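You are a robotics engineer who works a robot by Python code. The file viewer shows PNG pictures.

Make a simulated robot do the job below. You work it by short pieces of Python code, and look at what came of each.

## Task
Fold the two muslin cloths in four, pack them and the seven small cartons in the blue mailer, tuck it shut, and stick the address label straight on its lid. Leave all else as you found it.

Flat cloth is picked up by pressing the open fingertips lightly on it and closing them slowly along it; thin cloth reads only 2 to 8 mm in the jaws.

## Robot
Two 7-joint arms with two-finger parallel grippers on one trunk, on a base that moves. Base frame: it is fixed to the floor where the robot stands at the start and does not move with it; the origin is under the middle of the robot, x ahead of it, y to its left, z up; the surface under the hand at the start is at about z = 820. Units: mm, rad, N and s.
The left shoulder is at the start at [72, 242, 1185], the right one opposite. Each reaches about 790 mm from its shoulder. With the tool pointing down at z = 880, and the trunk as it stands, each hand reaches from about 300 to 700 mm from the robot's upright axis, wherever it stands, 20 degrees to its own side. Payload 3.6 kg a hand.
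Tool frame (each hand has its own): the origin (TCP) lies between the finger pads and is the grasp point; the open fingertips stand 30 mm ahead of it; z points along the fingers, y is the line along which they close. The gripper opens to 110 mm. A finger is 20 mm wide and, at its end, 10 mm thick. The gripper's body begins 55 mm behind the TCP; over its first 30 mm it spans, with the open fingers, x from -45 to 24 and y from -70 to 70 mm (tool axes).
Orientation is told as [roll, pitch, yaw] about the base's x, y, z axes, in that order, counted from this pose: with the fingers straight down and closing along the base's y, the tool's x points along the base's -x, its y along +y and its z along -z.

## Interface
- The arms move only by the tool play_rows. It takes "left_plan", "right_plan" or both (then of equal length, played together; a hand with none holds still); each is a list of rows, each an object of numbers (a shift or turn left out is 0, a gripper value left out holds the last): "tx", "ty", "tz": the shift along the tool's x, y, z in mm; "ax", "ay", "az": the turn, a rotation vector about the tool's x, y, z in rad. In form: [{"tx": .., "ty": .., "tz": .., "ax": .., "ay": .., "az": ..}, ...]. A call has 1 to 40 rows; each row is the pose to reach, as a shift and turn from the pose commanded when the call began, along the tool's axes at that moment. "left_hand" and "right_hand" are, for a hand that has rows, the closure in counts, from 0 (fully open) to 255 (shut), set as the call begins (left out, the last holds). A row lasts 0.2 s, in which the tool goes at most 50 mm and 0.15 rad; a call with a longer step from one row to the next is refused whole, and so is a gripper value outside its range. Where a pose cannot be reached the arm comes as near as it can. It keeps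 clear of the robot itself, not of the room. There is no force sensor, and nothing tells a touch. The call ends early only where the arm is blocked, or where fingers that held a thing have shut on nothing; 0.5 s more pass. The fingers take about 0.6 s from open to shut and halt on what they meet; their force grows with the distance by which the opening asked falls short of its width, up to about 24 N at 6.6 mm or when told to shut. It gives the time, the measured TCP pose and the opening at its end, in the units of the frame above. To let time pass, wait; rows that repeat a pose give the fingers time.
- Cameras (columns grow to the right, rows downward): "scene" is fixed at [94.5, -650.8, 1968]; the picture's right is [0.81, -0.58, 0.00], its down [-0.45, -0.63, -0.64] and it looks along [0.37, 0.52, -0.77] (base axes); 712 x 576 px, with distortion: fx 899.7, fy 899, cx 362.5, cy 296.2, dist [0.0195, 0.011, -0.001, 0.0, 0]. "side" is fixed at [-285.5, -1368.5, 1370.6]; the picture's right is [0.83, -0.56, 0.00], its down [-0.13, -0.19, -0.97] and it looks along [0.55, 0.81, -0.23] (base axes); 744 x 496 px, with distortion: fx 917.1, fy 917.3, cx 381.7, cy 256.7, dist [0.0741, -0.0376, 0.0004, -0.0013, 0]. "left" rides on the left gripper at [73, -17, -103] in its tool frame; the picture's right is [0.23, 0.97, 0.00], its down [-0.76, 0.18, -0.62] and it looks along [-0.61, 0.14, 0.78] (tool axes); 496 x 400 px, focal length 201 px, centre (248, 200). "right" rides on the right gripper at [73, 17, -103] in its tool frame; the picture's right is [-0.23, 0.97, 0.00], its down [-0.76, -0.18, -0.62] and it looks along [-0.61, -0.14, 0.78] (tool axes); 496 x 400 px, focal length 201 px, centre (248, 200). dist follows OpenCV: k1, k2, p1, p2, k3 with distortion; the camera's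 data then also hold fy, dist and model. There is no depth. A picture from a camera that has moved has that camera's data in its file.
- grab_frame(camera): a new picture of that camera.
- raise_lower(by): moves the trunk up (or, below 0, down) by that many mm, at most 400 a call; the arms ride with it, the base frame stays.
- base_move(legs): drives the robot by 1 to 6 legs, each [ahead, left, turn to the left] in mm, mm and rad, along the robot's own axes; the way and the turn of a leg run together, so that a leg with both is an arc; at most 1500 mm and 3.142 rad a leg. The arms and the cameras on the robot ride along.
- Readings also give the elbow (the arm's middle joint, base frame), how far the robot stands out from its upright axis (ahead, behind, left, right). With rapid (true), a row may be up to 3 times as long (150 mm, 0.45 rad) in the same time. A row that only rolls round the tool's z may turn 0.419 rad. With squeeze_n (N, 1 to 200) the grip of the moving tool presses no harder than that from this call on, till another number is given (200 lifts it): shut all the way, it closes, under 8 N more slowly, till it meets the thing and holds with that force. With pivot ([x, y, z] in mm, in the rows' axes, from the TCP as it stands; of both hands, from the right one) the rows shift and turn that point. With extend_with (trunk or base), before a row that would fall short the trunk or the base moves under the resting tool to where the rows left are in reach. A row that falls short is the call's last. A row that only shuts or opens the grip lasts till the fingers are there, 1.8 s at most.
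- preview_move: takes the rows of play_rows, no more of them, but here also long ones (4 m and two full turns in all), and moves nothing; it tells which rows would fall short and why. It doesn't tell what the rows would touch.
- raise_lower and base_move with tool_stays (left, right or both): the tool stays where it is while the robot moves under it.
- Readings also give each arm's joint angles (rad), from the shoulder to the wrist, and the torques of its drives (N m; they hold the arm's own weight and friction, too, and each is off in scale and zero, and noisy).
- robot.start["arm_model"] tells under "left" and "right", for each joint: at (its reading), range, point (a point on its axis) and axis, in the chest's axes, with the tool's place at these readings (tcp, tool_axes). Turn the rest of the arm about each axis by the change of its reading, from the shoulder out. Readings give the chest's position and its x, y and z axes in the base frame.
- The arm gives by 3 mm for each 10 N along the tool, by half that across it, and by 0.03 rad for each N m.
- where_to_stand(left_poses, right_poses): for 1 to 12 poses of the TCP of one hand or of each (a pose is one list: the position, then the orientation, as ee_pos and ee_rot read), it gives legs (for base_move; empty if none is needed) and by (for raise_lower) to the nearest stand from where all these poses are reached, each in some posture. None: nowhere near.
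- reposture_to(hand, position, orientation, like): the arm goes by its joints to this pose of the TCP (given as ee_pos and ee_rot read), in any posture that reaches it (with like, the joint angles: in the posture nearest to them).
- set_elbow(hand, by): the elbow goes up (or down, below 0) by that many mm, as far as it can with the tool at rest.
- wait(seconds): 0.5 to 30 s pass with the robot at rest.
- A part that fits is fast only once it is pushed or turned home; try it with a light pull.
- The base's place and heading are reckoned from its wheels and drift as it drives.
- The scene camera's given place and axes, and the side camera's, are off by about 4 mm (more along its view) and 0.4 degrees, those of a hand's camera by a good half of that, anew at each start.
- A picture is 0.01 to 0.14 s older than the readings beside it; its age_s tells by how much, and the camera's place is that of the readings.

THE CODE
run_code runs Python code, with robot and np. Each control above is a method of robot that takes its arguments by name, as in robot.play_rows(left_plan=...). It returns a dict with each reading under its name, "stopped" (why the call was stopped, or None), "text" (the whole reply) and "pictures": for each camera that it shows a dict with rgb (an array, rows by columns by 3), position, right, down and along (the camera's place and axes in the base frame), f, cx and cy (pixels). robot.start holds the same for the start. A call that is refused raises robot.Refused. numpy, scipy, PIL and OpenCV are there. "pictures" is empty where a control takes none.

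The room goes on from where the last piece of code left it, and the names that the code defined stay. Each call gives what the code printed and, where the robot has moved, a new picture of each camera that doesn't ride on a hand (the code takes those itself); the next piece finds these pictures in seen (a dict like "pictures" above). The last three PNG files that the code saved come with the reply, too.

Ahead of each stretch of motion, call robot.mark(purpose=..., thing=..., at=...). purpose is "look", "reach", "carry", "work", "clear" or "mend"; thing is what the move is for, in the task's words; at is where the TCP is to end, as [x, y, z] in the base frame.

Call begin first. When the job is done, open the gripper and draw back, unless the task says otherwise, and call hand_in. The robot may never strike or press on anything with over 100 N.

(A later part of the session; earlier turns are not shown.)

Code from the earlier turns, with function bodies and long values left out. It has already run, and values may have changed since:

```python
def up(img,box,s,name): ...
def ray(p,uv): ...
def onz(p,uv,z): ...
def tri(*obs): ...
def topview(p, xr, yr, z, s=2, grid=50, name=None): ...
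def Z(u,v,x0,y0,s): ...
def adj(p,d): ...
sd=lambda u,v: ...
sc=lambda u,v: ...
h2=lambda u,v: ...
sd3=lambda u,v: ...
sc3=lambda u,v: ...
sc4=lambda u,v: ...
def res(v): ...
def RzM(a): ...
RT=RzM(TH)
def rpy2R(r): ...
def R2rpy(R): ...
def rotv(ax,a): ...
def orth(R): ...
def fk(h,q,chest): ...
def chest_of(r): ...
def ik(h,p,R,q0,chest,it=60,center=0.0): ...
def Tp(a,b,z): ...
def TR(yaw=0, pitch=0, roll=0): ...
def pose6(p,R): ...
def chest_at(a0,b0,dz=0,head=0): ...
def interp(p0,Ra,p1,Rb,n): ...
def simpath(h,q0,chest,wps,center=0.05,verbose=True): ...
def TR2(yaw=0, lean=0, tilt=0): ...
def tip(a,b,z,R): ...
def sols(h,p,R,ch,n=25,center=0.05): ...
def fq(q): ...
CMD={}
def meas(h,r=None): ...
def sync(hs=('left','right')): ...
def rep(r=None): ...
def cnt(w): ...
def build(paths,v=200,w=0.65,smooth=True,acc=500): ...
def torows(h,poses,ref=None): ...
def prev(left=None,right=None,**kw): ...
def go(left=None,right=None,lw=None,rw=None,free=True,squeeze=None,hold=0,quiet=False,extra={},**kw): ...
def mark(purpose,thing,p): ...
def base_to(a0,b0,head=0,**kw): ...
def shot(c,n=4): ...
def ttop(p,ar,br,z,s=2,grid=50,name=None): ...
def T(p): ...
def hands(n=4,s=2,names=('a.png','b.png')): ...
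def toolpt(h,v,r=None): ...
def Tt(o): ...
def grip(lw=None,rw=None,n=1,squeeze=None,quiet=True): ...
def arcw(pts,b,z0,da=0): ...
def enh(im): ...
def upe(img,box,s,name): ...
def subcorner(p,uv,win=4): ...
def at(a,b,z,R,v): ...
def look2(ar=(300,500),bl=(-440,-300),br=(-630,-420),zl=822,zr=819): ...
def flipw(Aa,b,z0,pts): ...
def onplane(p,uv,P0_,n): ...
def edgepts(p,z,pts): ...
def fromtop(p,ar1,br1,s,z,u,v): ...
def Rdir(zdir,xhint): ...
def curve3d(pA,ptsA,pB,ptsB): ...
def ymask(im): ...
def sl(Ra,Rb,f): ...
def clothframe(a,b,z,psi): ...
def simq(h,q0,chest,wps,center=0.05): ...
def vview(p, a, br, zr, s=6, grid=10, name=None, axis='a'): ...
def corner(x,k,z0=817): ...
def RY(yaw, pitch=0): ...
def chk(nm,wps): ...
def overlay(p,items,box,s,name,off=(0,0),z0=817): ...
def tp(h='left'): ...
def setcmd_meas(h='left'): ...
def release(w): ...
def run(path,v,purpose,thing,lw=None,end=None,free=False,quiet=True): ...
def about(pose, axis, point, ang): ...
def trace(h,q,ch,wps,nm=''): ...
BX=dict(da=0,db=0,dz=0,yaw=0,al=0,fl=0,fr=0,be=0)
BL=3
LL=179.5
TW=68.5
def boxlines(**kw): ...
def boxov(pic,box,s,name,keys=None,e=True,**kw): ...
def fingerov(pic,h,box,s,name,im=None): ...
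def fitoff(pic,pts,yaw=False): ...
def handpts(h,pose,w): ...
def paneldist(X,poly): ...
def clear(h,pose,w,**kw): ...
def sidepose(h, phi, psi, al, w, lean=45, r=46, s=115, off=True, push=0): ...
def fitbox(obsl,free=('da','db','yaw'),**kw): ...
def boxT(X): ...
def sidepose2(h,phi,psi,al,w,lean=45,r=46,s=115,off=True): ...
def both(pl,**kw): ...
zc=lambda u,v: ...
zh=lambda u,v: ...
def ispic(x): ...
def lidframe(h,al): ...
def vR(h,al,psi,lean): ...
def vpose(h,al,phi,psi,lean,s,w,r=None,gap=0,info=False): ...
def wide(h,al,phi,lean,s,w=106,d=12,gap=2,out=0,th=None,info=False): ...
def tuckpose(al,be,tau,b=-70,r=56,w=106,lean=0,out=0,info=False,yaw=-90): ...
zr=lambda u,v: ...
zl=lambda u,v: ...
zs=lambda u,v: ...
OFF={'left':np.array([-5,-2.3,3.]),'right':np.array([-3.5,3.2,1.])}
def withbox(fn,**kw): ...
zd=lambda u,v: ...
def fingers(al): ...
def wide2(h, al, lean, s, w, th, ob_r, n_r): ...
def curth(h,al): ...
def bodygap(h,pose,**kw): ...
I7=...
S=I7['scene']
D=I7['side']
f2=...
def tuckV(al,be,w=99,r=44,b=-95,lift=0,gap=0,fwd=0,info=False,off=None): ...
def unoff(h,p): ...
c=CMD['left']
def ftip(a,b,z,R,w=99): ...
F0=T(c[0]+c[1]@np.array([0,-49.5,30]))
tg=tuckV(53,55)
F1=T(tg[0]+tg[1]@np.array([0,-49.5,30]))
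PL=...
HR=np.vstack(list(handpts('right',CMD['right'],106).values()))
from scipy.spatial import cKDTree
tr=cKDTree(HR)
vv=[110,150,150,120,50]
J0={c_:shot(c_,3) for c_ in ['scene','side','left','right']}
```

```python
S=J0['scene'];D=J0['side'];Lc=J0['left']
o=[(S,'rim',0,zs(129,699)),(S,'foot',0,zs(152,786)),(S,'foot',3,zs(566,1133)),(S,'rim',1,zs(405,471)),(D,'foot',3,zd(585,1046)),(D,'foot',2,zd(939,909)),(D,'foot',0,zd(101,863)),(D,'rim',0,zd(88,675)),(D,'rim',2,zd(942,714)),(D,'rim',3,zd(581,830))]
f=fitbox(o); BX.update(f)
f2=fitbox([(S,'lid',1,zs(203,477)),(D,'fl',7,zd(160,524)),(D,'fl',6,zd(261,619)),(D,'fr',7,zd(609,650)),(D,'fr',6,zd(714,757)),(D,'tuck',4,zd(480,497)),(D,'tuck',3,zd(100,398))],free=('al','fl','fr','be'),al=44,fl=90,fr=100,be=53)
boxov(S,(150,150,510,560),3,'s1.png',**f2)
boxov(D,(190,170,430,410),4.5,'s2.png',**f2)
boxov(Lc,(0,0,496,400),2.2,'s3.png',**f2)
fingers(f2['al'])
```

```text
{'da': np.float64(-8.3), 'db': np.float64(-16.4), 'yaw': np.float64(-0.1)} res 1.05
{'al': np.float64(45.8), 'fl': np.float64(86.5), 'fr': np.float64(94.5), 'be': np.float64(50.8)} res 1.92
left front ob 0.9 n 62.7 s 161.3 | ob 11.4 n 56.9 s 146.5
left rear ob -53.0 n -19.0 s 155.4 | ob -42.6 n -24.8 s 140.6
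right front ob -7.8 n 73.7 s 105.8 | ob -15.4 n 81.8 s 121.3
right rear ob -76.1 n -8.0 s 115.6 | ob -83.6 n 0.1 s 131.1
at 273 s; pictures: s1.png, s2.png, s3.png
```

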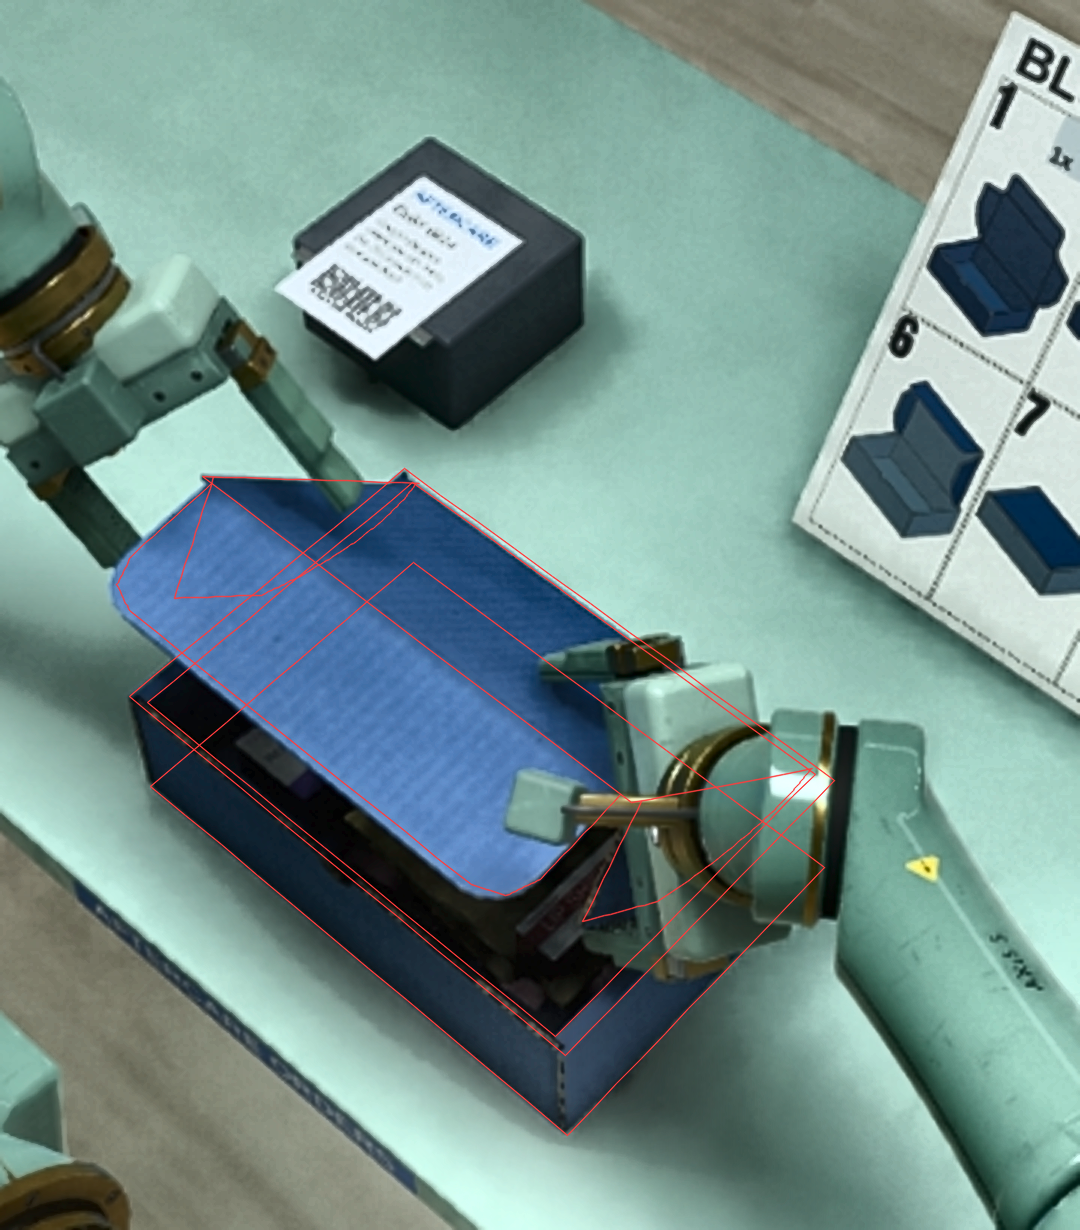

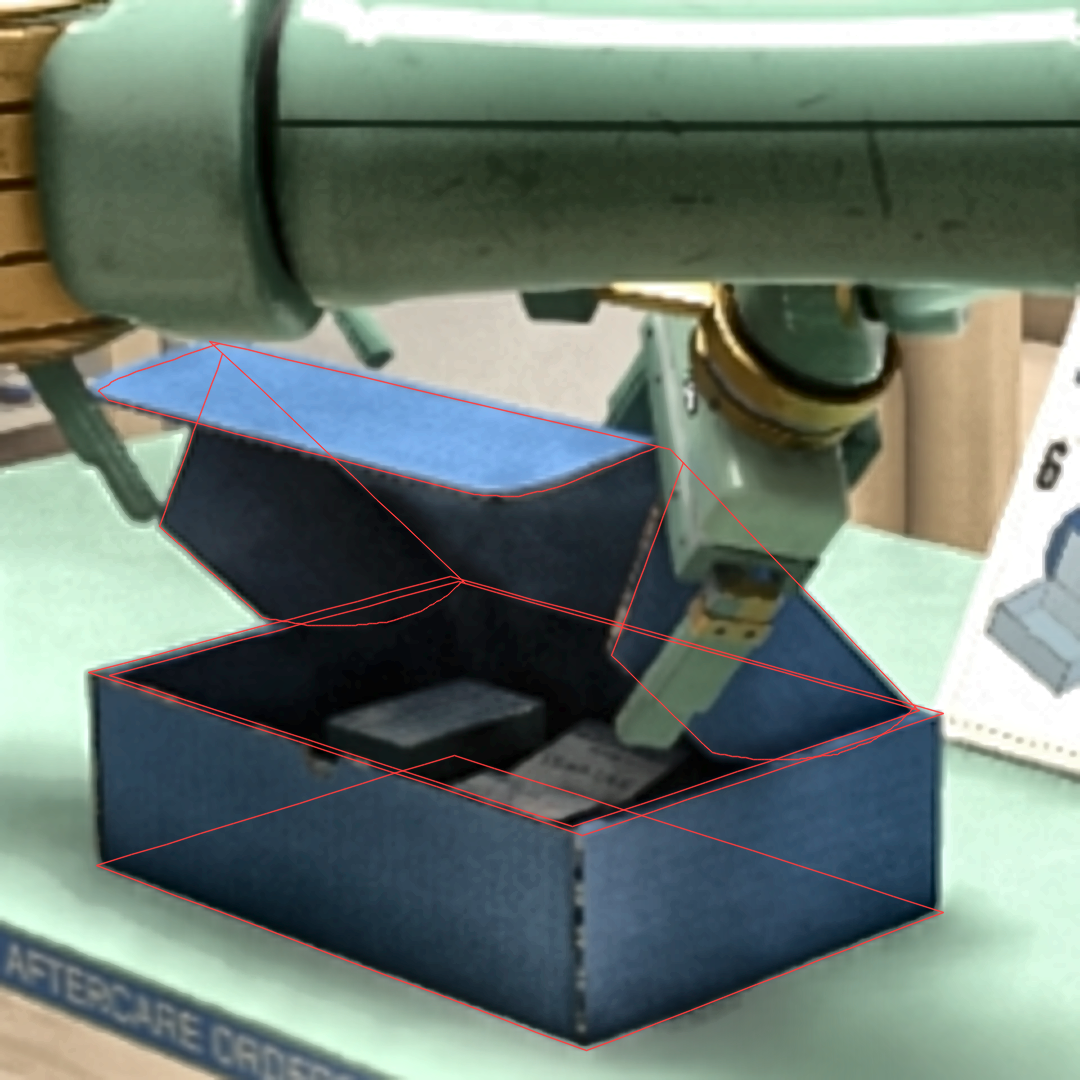

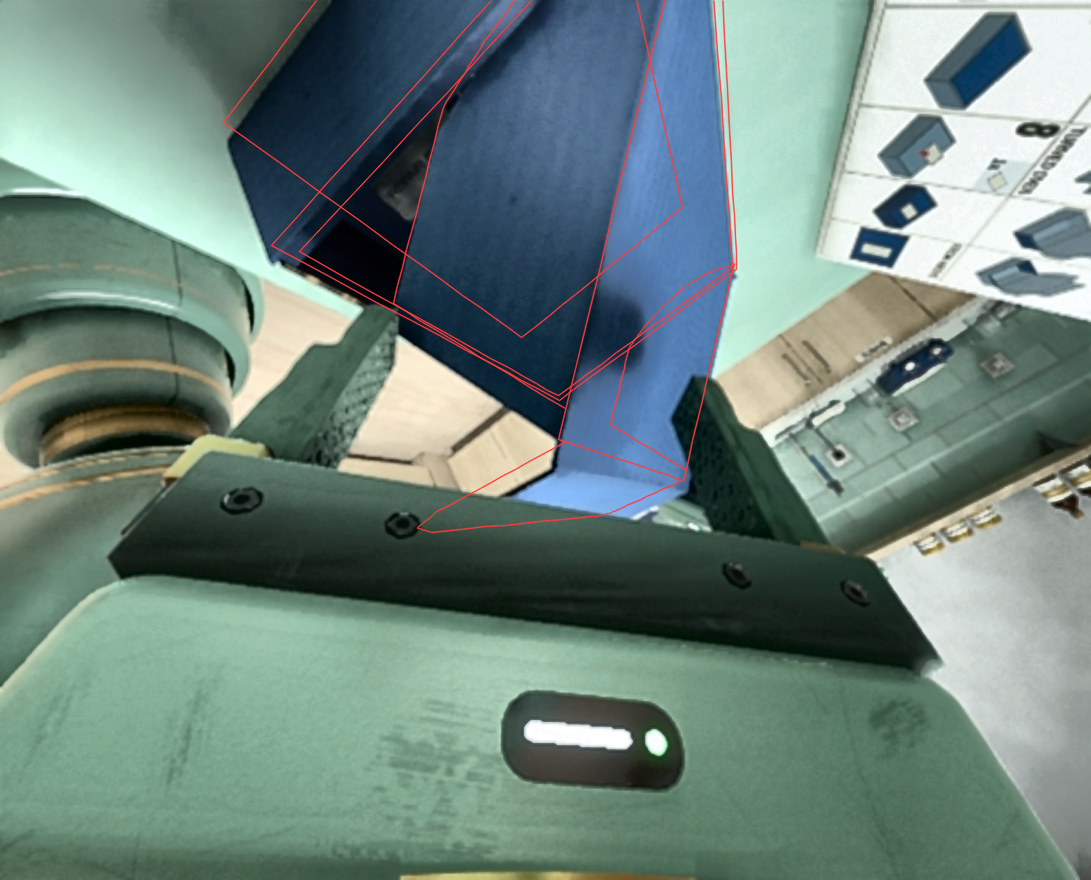

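```python
sync(['left']); c=CMD['left']; OFF['left']=np.array([-3.5,-2.5,2.5])
tg=tuckV(46.5,54,w=98,b=-92,info=True); F1=T(tg[0]+tg[1]@np.array([0,-49,30])); F0=T(c[0]+c[1]@np.array([0,-49,30])); print(F0,F1)
PL=[ftip(F0[0]-10,F0[1]+20,F0[2]+22,sl(c[1],tg[1],.15),98),ftip(F1[0]+4,F0[1]+20,F1[2]+6,sl(c[1],tg[1],.45),98),ftip(F1[0]+1,F1[1]+68,F1[2]+26,sl(c[1],tg[1],.85),98),ftip(F1[0],F1[1]+10,F1[2]+17,tg[1],98),tg]
tr=cKDTree(np.vstack(list(handpts('right',meas('right'),106).values())))
Bb=build({'left':PL},v=60,w=.3)['left']
print('hand-hand',min(tr.query(np.vstack(list(handpts('left',b,98).values())))[0].min() for b in Bb))
cl=[min(list(clear('left',unoff('left',b),98,al=45.6,fl=88,fr=94,be=51).values())+[12]) for b in Bb]; print(cl)
vv=[110,150,150,120,45]
if min(cl[2:-3])>7 and prev(left=PL,v=vv):
    mark('reach','the tuck flap of the mailer',tg[0])
    go(left=PL,v=vv,free=False)
    J1={c_:shot(c_,3) for c_ in ['scene','side','left','right']}
    up(J1['scene']['rgb'],(150,150,510,550),3,'s1.png')
    upe(J1['left']['rgb'],(0,0,496,400),2.2,'s2.png')
    upe(J1['side']['rgb'],(190,170,430,410),4.5,'s3.png')
```

```text
al 46.5 be 54 tilt 22 front tip [ 347. -108. 1013.] rear s 116 edge [ 323. -108. 1007.]
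[363.8  -9.5 962.9] [ 343.4 -110.8 1015.5]
hand-hand 56.705275271216806
[12, 12, 12, 12, 12, 12, 12, 12, 12, 12, 12, 12, 12, 12, 12, 12, 12, 12, 12, 12, 12, 12, 12, 6.8, 0.2]
rows 14 | every row is in reach
t 276.0 stopped: None
left  tcp [ 400.1 -110.8 1026.2] tip [ 389.  -110.7  998.3] w 98.3 q  1.76  0.22 -1.58  1.49  2.68 -2.08  0.42 elbow [ 357.2  155.5 1201.2] dev [0.1 0.  0.9] [ 0.1  0.1 -0.1]
right tcp [ 403.9 -240.2  974.5] tip [ 406.3 -220.4  952.1] w 106.7 q  1.77  0.96 -1.89  2.10 -1.54  0.75 -1.87 elbow [ 247.7 -607.4 1191.1] dev [ 0.3 -0.7  1.8] [ 0.8 -0.1 -0.3]
at 276 s; pictures: scene, side, s1.png, s2.png, s3.png
```

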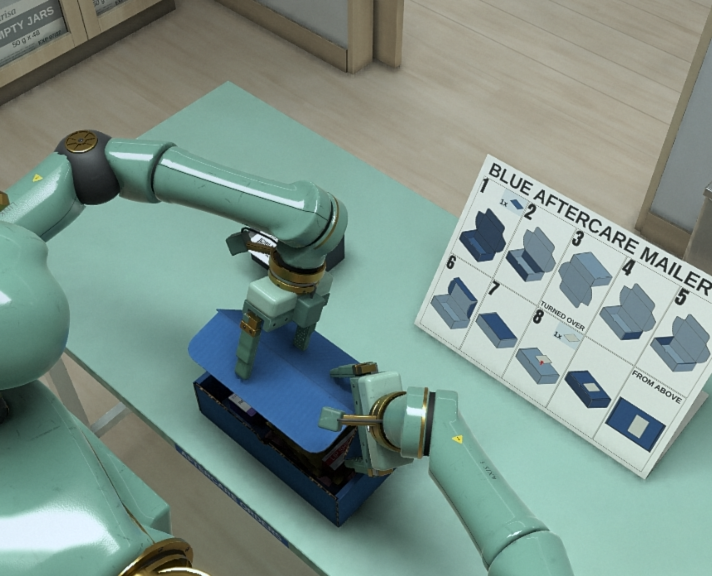

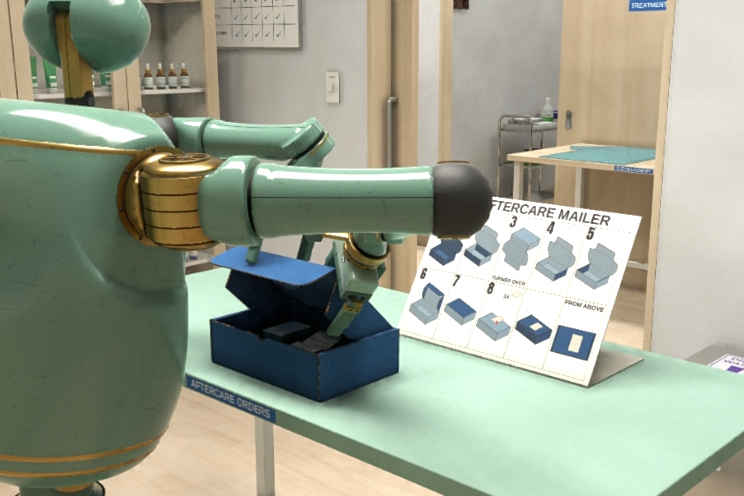

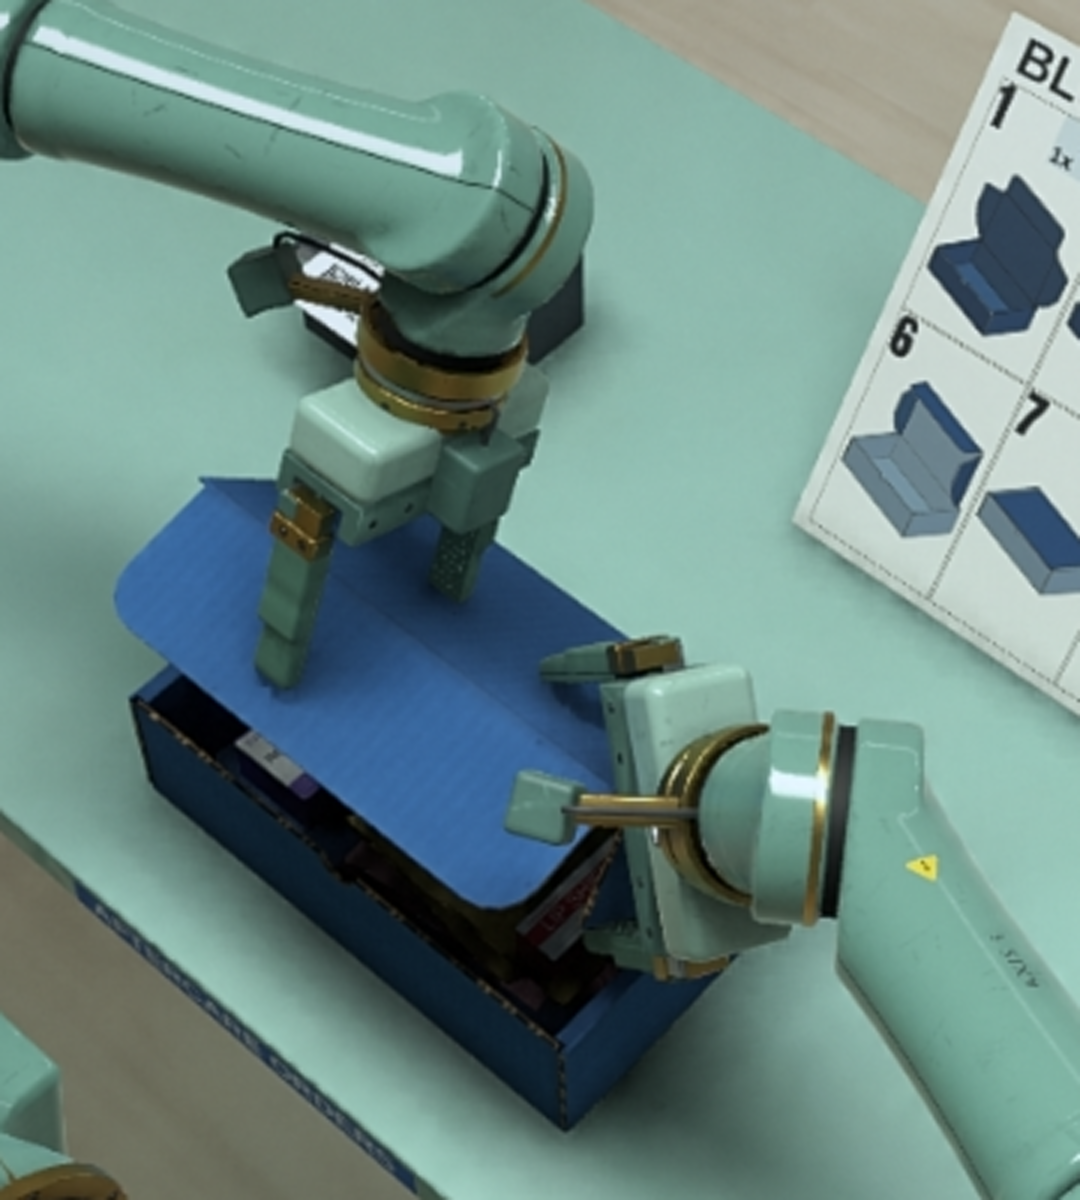

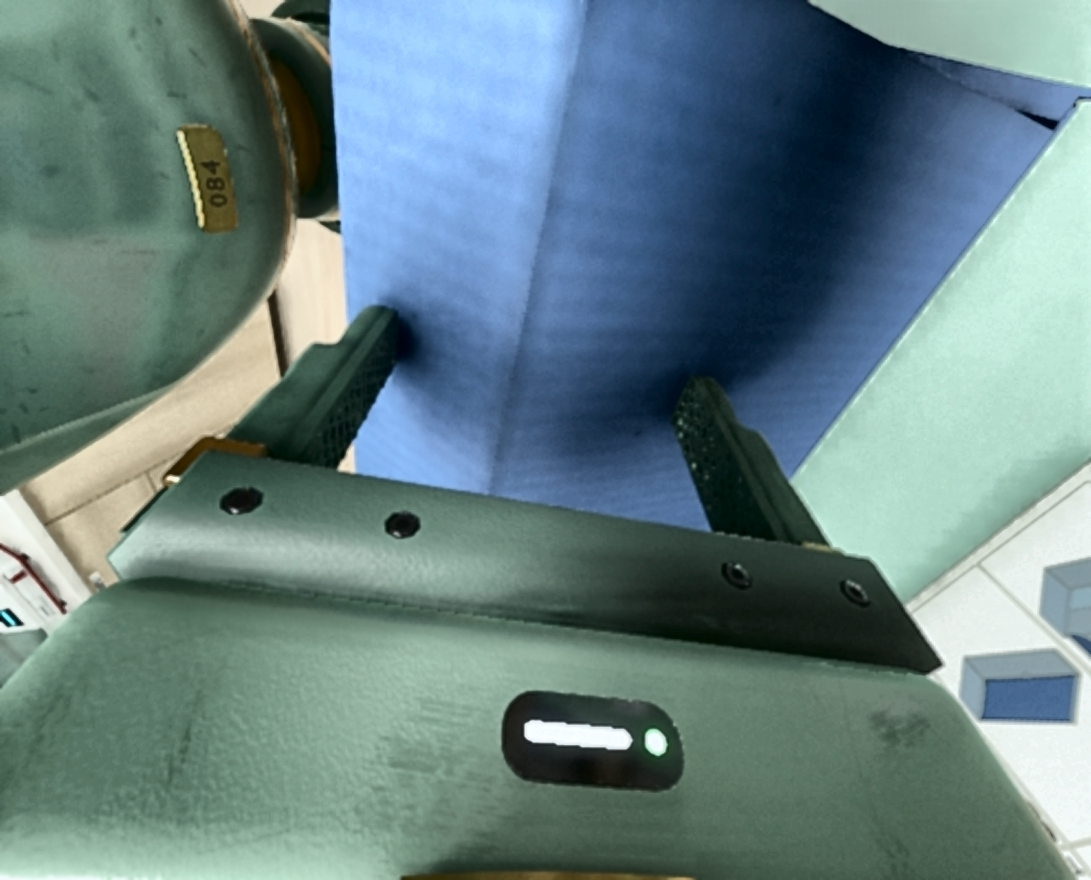

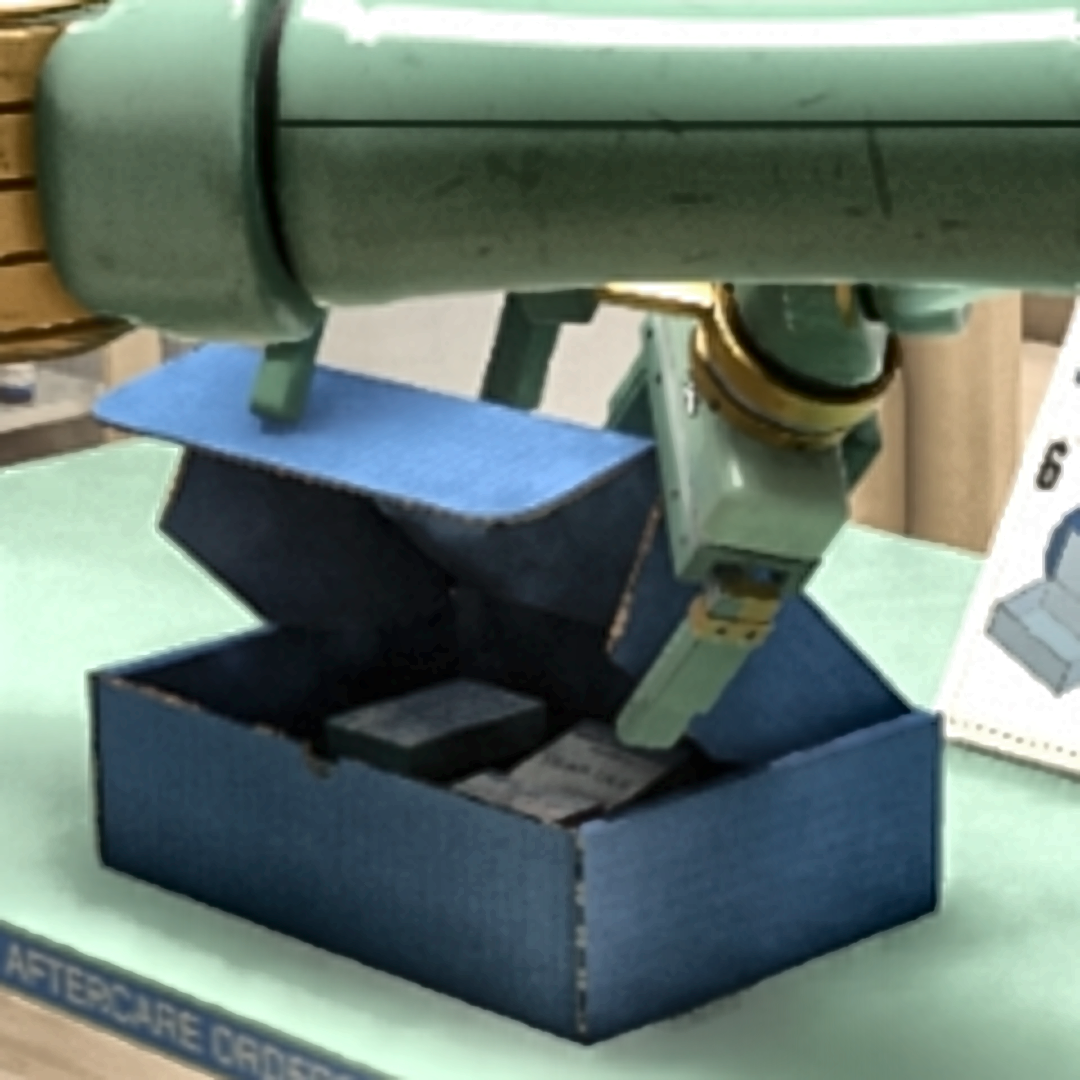

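```python
S=J1['scene'];D=J1['side']
ctl,e1=tri((S,(487,154)),(D,(446,190))); cbl,e2=tri((S,(415,324)),(D,(397,333))); print('card TL',np.round(T(ctl)),e1,'BL',np.round(T(cbl)),e2)
ctl,cbl=T(ctl),T(cbl); cbr=T(onz(S,(644,477),817)); print(np.round(cbr))
ncard=np.cross(cbr-cbl,ctl-cbl); ncard/=np.linalg.norm(ncard); ncard*=-np.sign(ncard[0])
def cardgap(h,p,w): X=np.vstack(list(handpts(h,p,w).values())); return round(float(((X-cbl)@ncard).min()))
sync(['right']); c=CMD['right']
Rb_=TR2(-90,30,11); hb=boxT([530.5,-96,0])
def btip(a,b,z,R): return at(*(np.array([a,b,z])+OFF['right']),R,(0,-65,30))
G0_=T(c[0]+c[1]@np.array([0,-65,30]))-OFF['right']; print(G0_,hb)
PR=[btip(G0_[0]+1,G0_[1]-14,G0_[2]+2,c[1]),btip(G0_[0]+10,G0_[1]-40,G0_[2]+20,c[1]),btip(455,-310,950,sl(c[1],Rb_,.45)),btip(hb[0]+14,-215,922,sl(c[1],Rb_,.95)),btip(hb[0]+11,hb[1]-16,886,Rb_),btip(hb[0]+1.5,hb[1],868,Rb_)]
PLs=[tuckV(a_,b_,w=98,b=-92) for a_,b_ in[(47.5,54.5),(50,56),(52,58),(52,58.1),(52,58.2),(52,58.3)]]
Bb=build({'left':PLs,'right':PR},v=80,w=.3)
for bl,br in zip(Bb['left'],Bb['right']):
    tr=cKDTree(np.vstack(list(handpts('left',bl,98).values())))
    print(np.round(T(br[0]+br[1]@np.array([0,-65,30]))),'hh %.0f'%tr.query(np.vstack(list(handpts('right',br,110).values())))[0].min(),'card',cardgap('right',br,110),clear('right',unoff('right',br),110,al=48,fl=88,fr=88,be=56))
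vv=[35,90,170,170,130,45]
prev(left=PLs,right=PR,v=vv)
```

```text
card TL [ 824. -136. 1081.] [0.1 0.1] BL [ 676. -138.  819.] [0.2 0.2]
[ 680. -554.  817.]
[ 379.5 -265.2  911.3] [ 522.2 -112.6    0. ]
[ 377. -275.  914.] hh 63 card 286 {'f+/lid': 7.3, 'f-/fr': 3.7}
[ 379. -288.  921.] hh 67 card 287 {'f-/fr': 9.8}
[ 384. -300.  931.] hh 71 card 288 {}
[ 388. -304.  933.] hh 76 card 281 {}
[ 392. -306.  935.] hh 82 card 271 {}
[ 398. -308.  937.] hh 90 card 260 {}
[ 404. -309.  939.] hh 100 card 248 {}
[ 412. -310.  940.] hh 105 card 235 {}
[ 421. -310.  943.] hh 108 card 222 {}
[ 429. -310.  945.] hh 107 card 209 {}
[ 438. -309.  947.] hh 108 card 197 {}
[ 446. -308.  949.] hh 110 card 185 {}
[ 454. -306.  952.] hh 115 card 174 {}
[ 462. -303.  953.] hh 117 card 162 {}
[ 472. -297.  952.] hh 118 card 148 {}
[ 482. -290.  950.] hh 121 card 134 {}
[ 492. -282.  947.] hh 118 card 119 {}
[ 502. -272.  944.] hh 118 card 105 {}
[ 512. -261.  940.] hh 120 card 91 {}
[ 520. -250.  935.] hh 124 card 78 {}
[ 527. -238.  931.] hh 130 card 68 {}
[ 531. -226.  927.] hh 134 card 59 {}
[ 533. -214.  923.] hh 127 card 54 {}
[ 533. -200.  918.] hh 119 card 51 {}
[ 532. -185.  912.] hh 112 card 48 {}
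[ 532. -170.  907.] hh 105 card 45 {}
[ 532. -155.  902.] hh 99 card 43 {}
[ 531. -141.  896.] hh 95 card 40 {}
[ 530. -127.  888.] hh 92 card 37 {}
[ 526. -116.  878.] hh 89 card 35 {'f-/lid': 7.3, 'f-/rim': 5.8}
[ 520. -109.  869.] hh 86 card 36 {'f-/lid': 3.2, 'f-/rim': 1.9}
rows 20 | right hand would fall short: row 16, 17, 18, 19, 20 (row 16: the arm is stretched; short by 7.0 mm and 0.0 rad; the last pose is in reach with the trunk moved by -100.0 mm; with extend_with the robot looks for a place from which the rows are in reach)
at 276 s; pictures: scene, side
```

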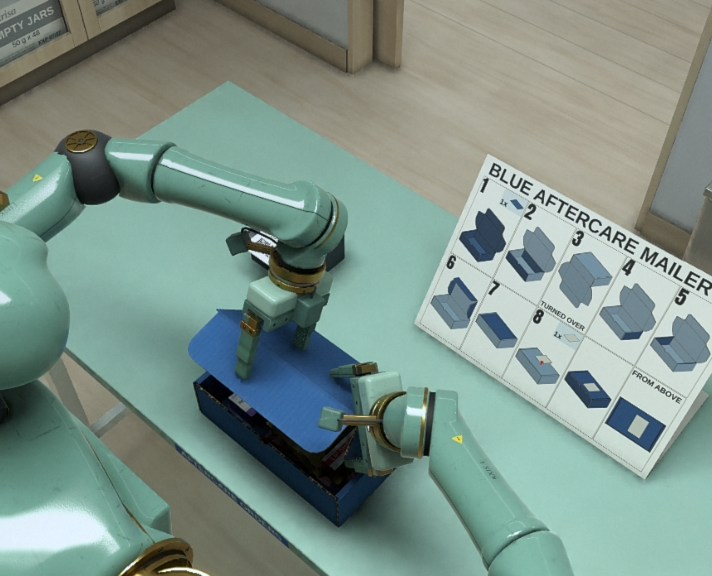

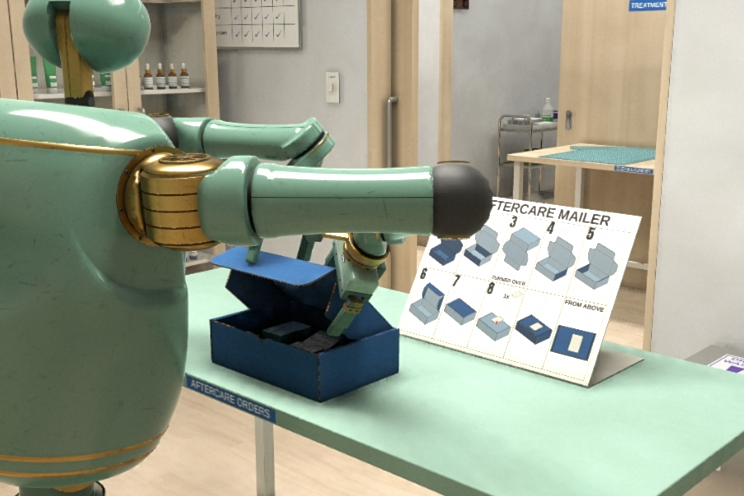

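```python
Rb_=TR2(-90,36,1)
def btip(a,b,z,R): return at(*(np.array([a,b,z])+OFF['right']),R,(0,-65,30))
PR=[btip(G0_[0]+1,G0_[1]-14,G0_[2]+2,c[1]),btip(G0_[0]+10,G0_[1]-40,G0_[2]+20,c[1]),btip(455,-305,950,sl(c[1],Rb_,.5)),btip(hb[0]+15,-210,920,sl(c[1],Rb_,.95)),btip(hb[0]+15,hb[1]-8,882,Rb_),btip(hb[0]+6,hb[1]+8,866,Rb_)]
Bb=build({'left':PLs,'right':PR},v=80,w=.3)
for bl,br in list(zip(Bb['left'],Bb['right']))[-12:]:
    tr=cKDTree(np.vstack(list(handpts('left',bl,98).values())))
    print(np.round(T(br[0]+br[1]@np.array([0,-65,30]))),'hh %.0f'%tr.query(np.vstack(list(handpts('right',br,110).values())))[0].min(),'card',cardgap('right',br,110),clear('right',unoff('right',br),110,al=52,fl=88,fr=88,be=56))
if prev(left=PLs,right=PR,v=vv):
    mark('reach','the back of the mailer, to steady it',PR[-1][0])
    go(left=PLs,right=PR,v=vv,rw=110,free=False)
    J2={c_:shot(c_,3) for c_ in ['scene','side','left','right']}
    up(J2['scene']['rgb'],(150,150,510,550),3,'s1.png')
    upe(J2['right']['rgb'],(0,0,496,400),2.2,'s2.png')
    upe(J2['side']['rgb'],(190,170,430,410),4.5,'s3.png')
```

```text
[ 518. -248.  935.] hh 117 card 89 {}
[ 526. -235.  930.] hh 119 card 77 {}
[ 532. -221.  925.] hh 122 card 66 {}
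[ 534. -207.  921.] hh 124 card 60 {}
[ 534. -192.  915.] hh 115 card 56 {}
[ 534. -178.  909.] hh 107 card 53 {}
[ 534. -163.  904.] hh 100 card 50 {}
[ 534. -148.  898.] hh 94 card 47 {}
[ 534. -134.  892.] hh 88 card 44 {}
[ 534. -120.  885.] hh 83 card 39 {'f-/rim': 11.3}
[ 530. -109.  875.] hh 79 card 38 {'f-/lid': 8.5, 'f-/rim': 7.0}
[ 525. -101.  867.] hh 77 card 38 {'f-/lid': 3.1, 'f-/rim': 1.5}
rows 20 | every row is in reach
t 280.5 stopped: None
left  tcp [ 389.2 -111.  1012. ] tip [ 381.3 -110.9  983.1] w 98.6 q  1.72  0.25 -1.55  1.63  2.51 -2.01  0.49 elbow [ 356.5  166.  1189.9] dev [ 0.3 -0.2  0.5] [0.2 0.4 0.1]
right tcp [ 589.6 -118.8  889.8] tip [ 589.1 -101.1  865.5] w 109.8 q  1.55  0.11 -1.83  0.75 -1.16  1.13 -1.52 elbow [ 355.  -373.4 1129. ] dev [-0.5  0.2 -0.3] [-0.  -0.2  0.4]
at 280 s; pictures: scene, side, s1.png, s2.png, s3.png
```

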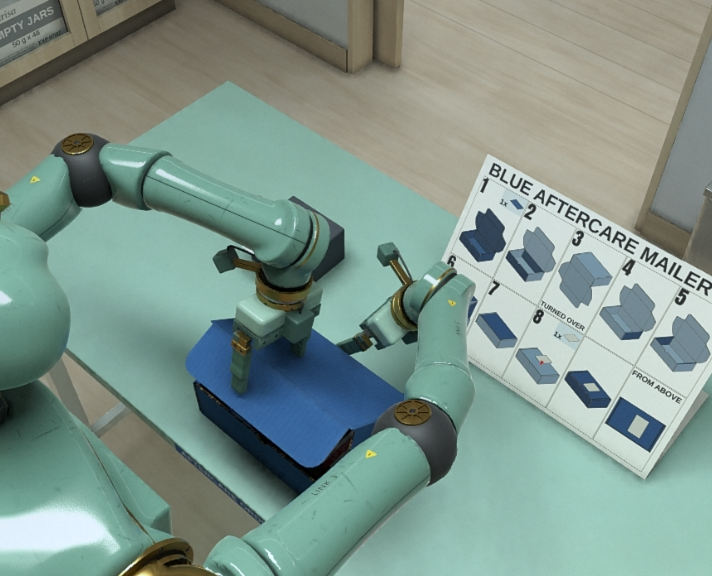

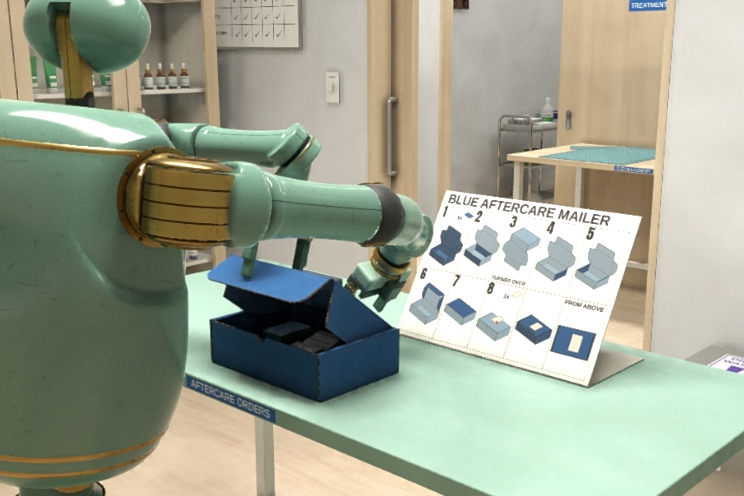

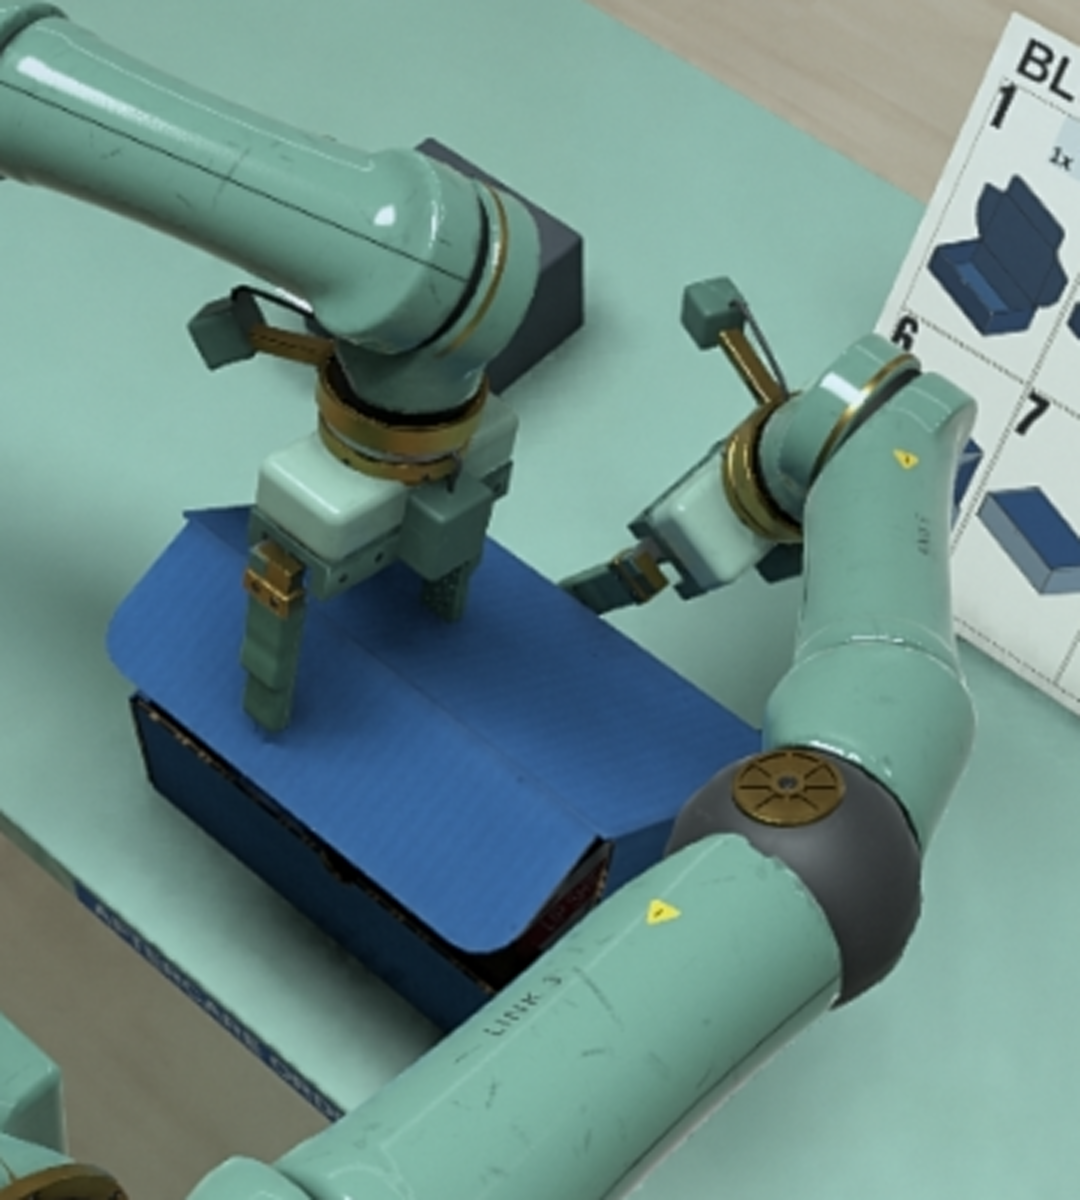

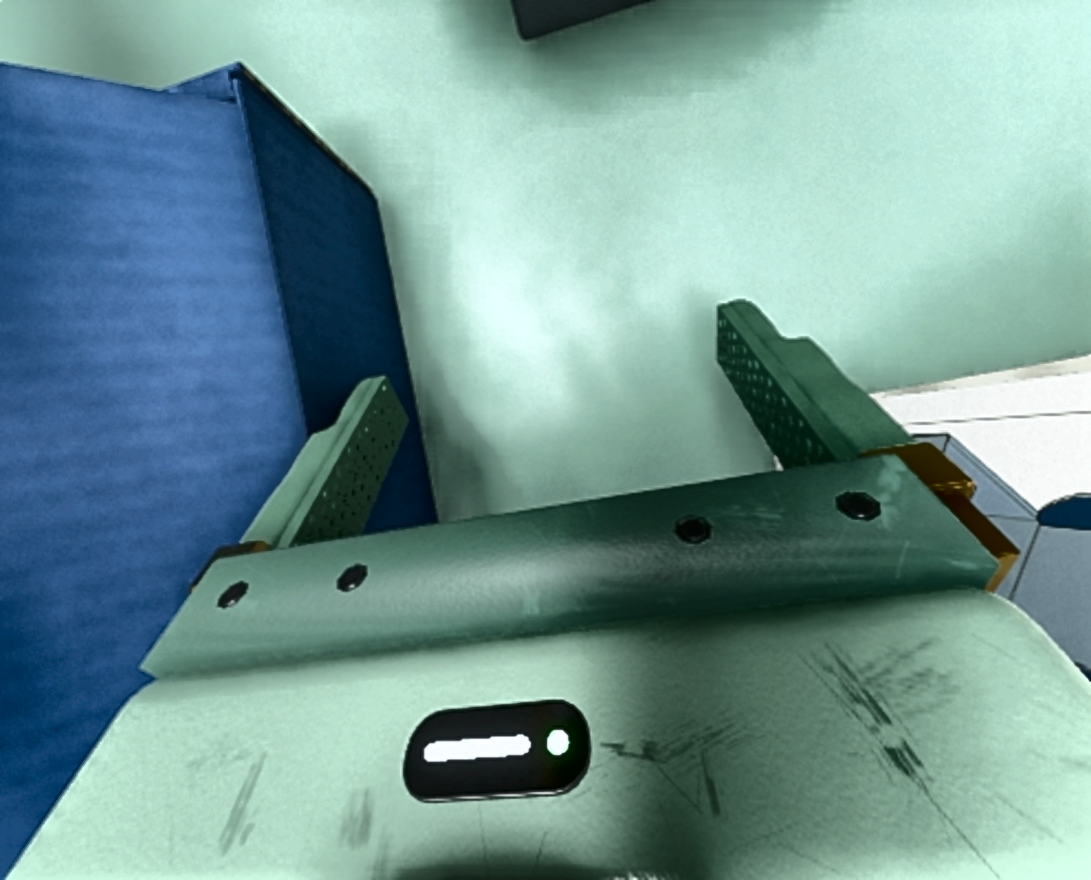

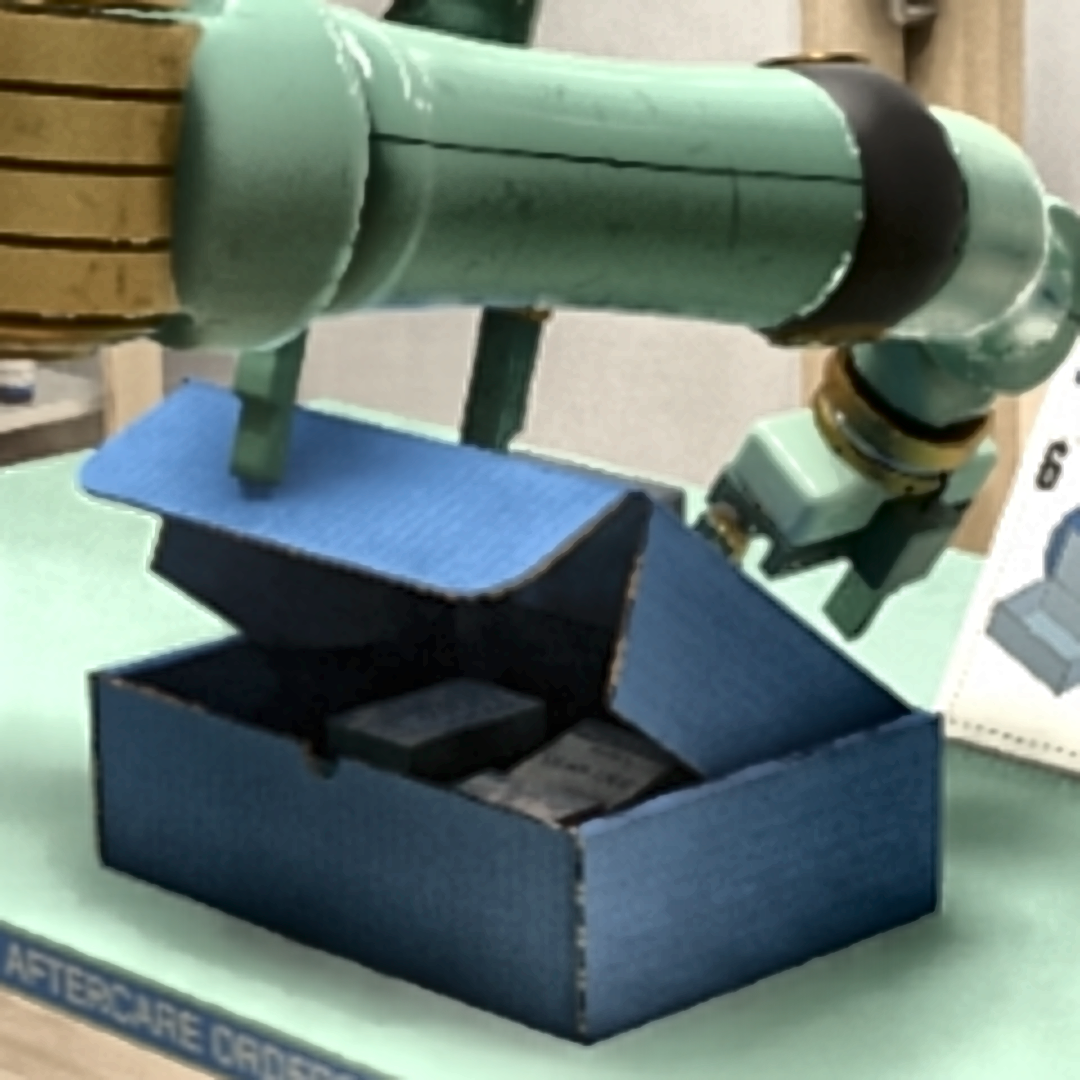

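```python
PL=[tuckV(a_,b_,w=98,b=-92,info=True) for a_,b_ in[(53,70),(54,82),(55.5,94),(58,106),(62,110)]]
if prev(left=PL,v=45):
    mark('work','the tuck flap of the mailer',PL[-1][0])
    go(left=PL,v=45,free=False)
    J3={c_:shot(c_,3) for c_ in ['scene','side','left','right']}
    up(J3['scene']['rgb'],(150,150,510,550),3,'s1.png')
    upe(J3['left']['rgb'],(0,0,496,400),2.2,'s2.png')
    upe(J3['side']['rgb'],(190,170,430,410),4.5,'s3.png')
```

```text
al 53 be 70 tilt 11 front tip [ 339. -108.  981.] rear s 108 edge [ 320. -108.  966.]
al 54 be 82 tilt 8 front tip [ 344. -108.  971.] rear s 101 edge [ 328. -108.  952.]
al 55.5 be 94 tilt 6 front tip [ 349. -108.  960.] rear s 92 edge [ 338. -108.  938.]
al 58 be 106 tilt 5 front tip [ 354. -108.  949.] rear s 82 edge [ 350. -108.  925.]
al 62 be 110 tilt 1 front tip [ 354. -108.  936.] rear s 79 edge [ 353. -108.  912.]
rows 6 | every row is in reach
t 282.1 stopped: None
left  tcp [ 399.6 -111.   969.4] tip [ 398.7 -111.2  939.4] w 99.2 q  1.64  0.28 -1.57  1.77  2.13 -1.90  0.54 elbow [ 353.5  174.9 1163.1] dev [-0.7 -0.2  1.5] [-0.3  0.3  0.1]
right tcp [ 589.9 -118.5  890.3] tip [ 589.4 -100.9  866. ] w 109.3 q  1.55  0.11 -1.83  0.74 -1.16  1.13 -1.52 elbow [ 354.4 -372.3 1129.1] dev [-0.3  0.5  0.2] [-0.  -0.2  0.4]
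at 282 s; pictures: scene, side, s1.png, s2.png, s3.png
```

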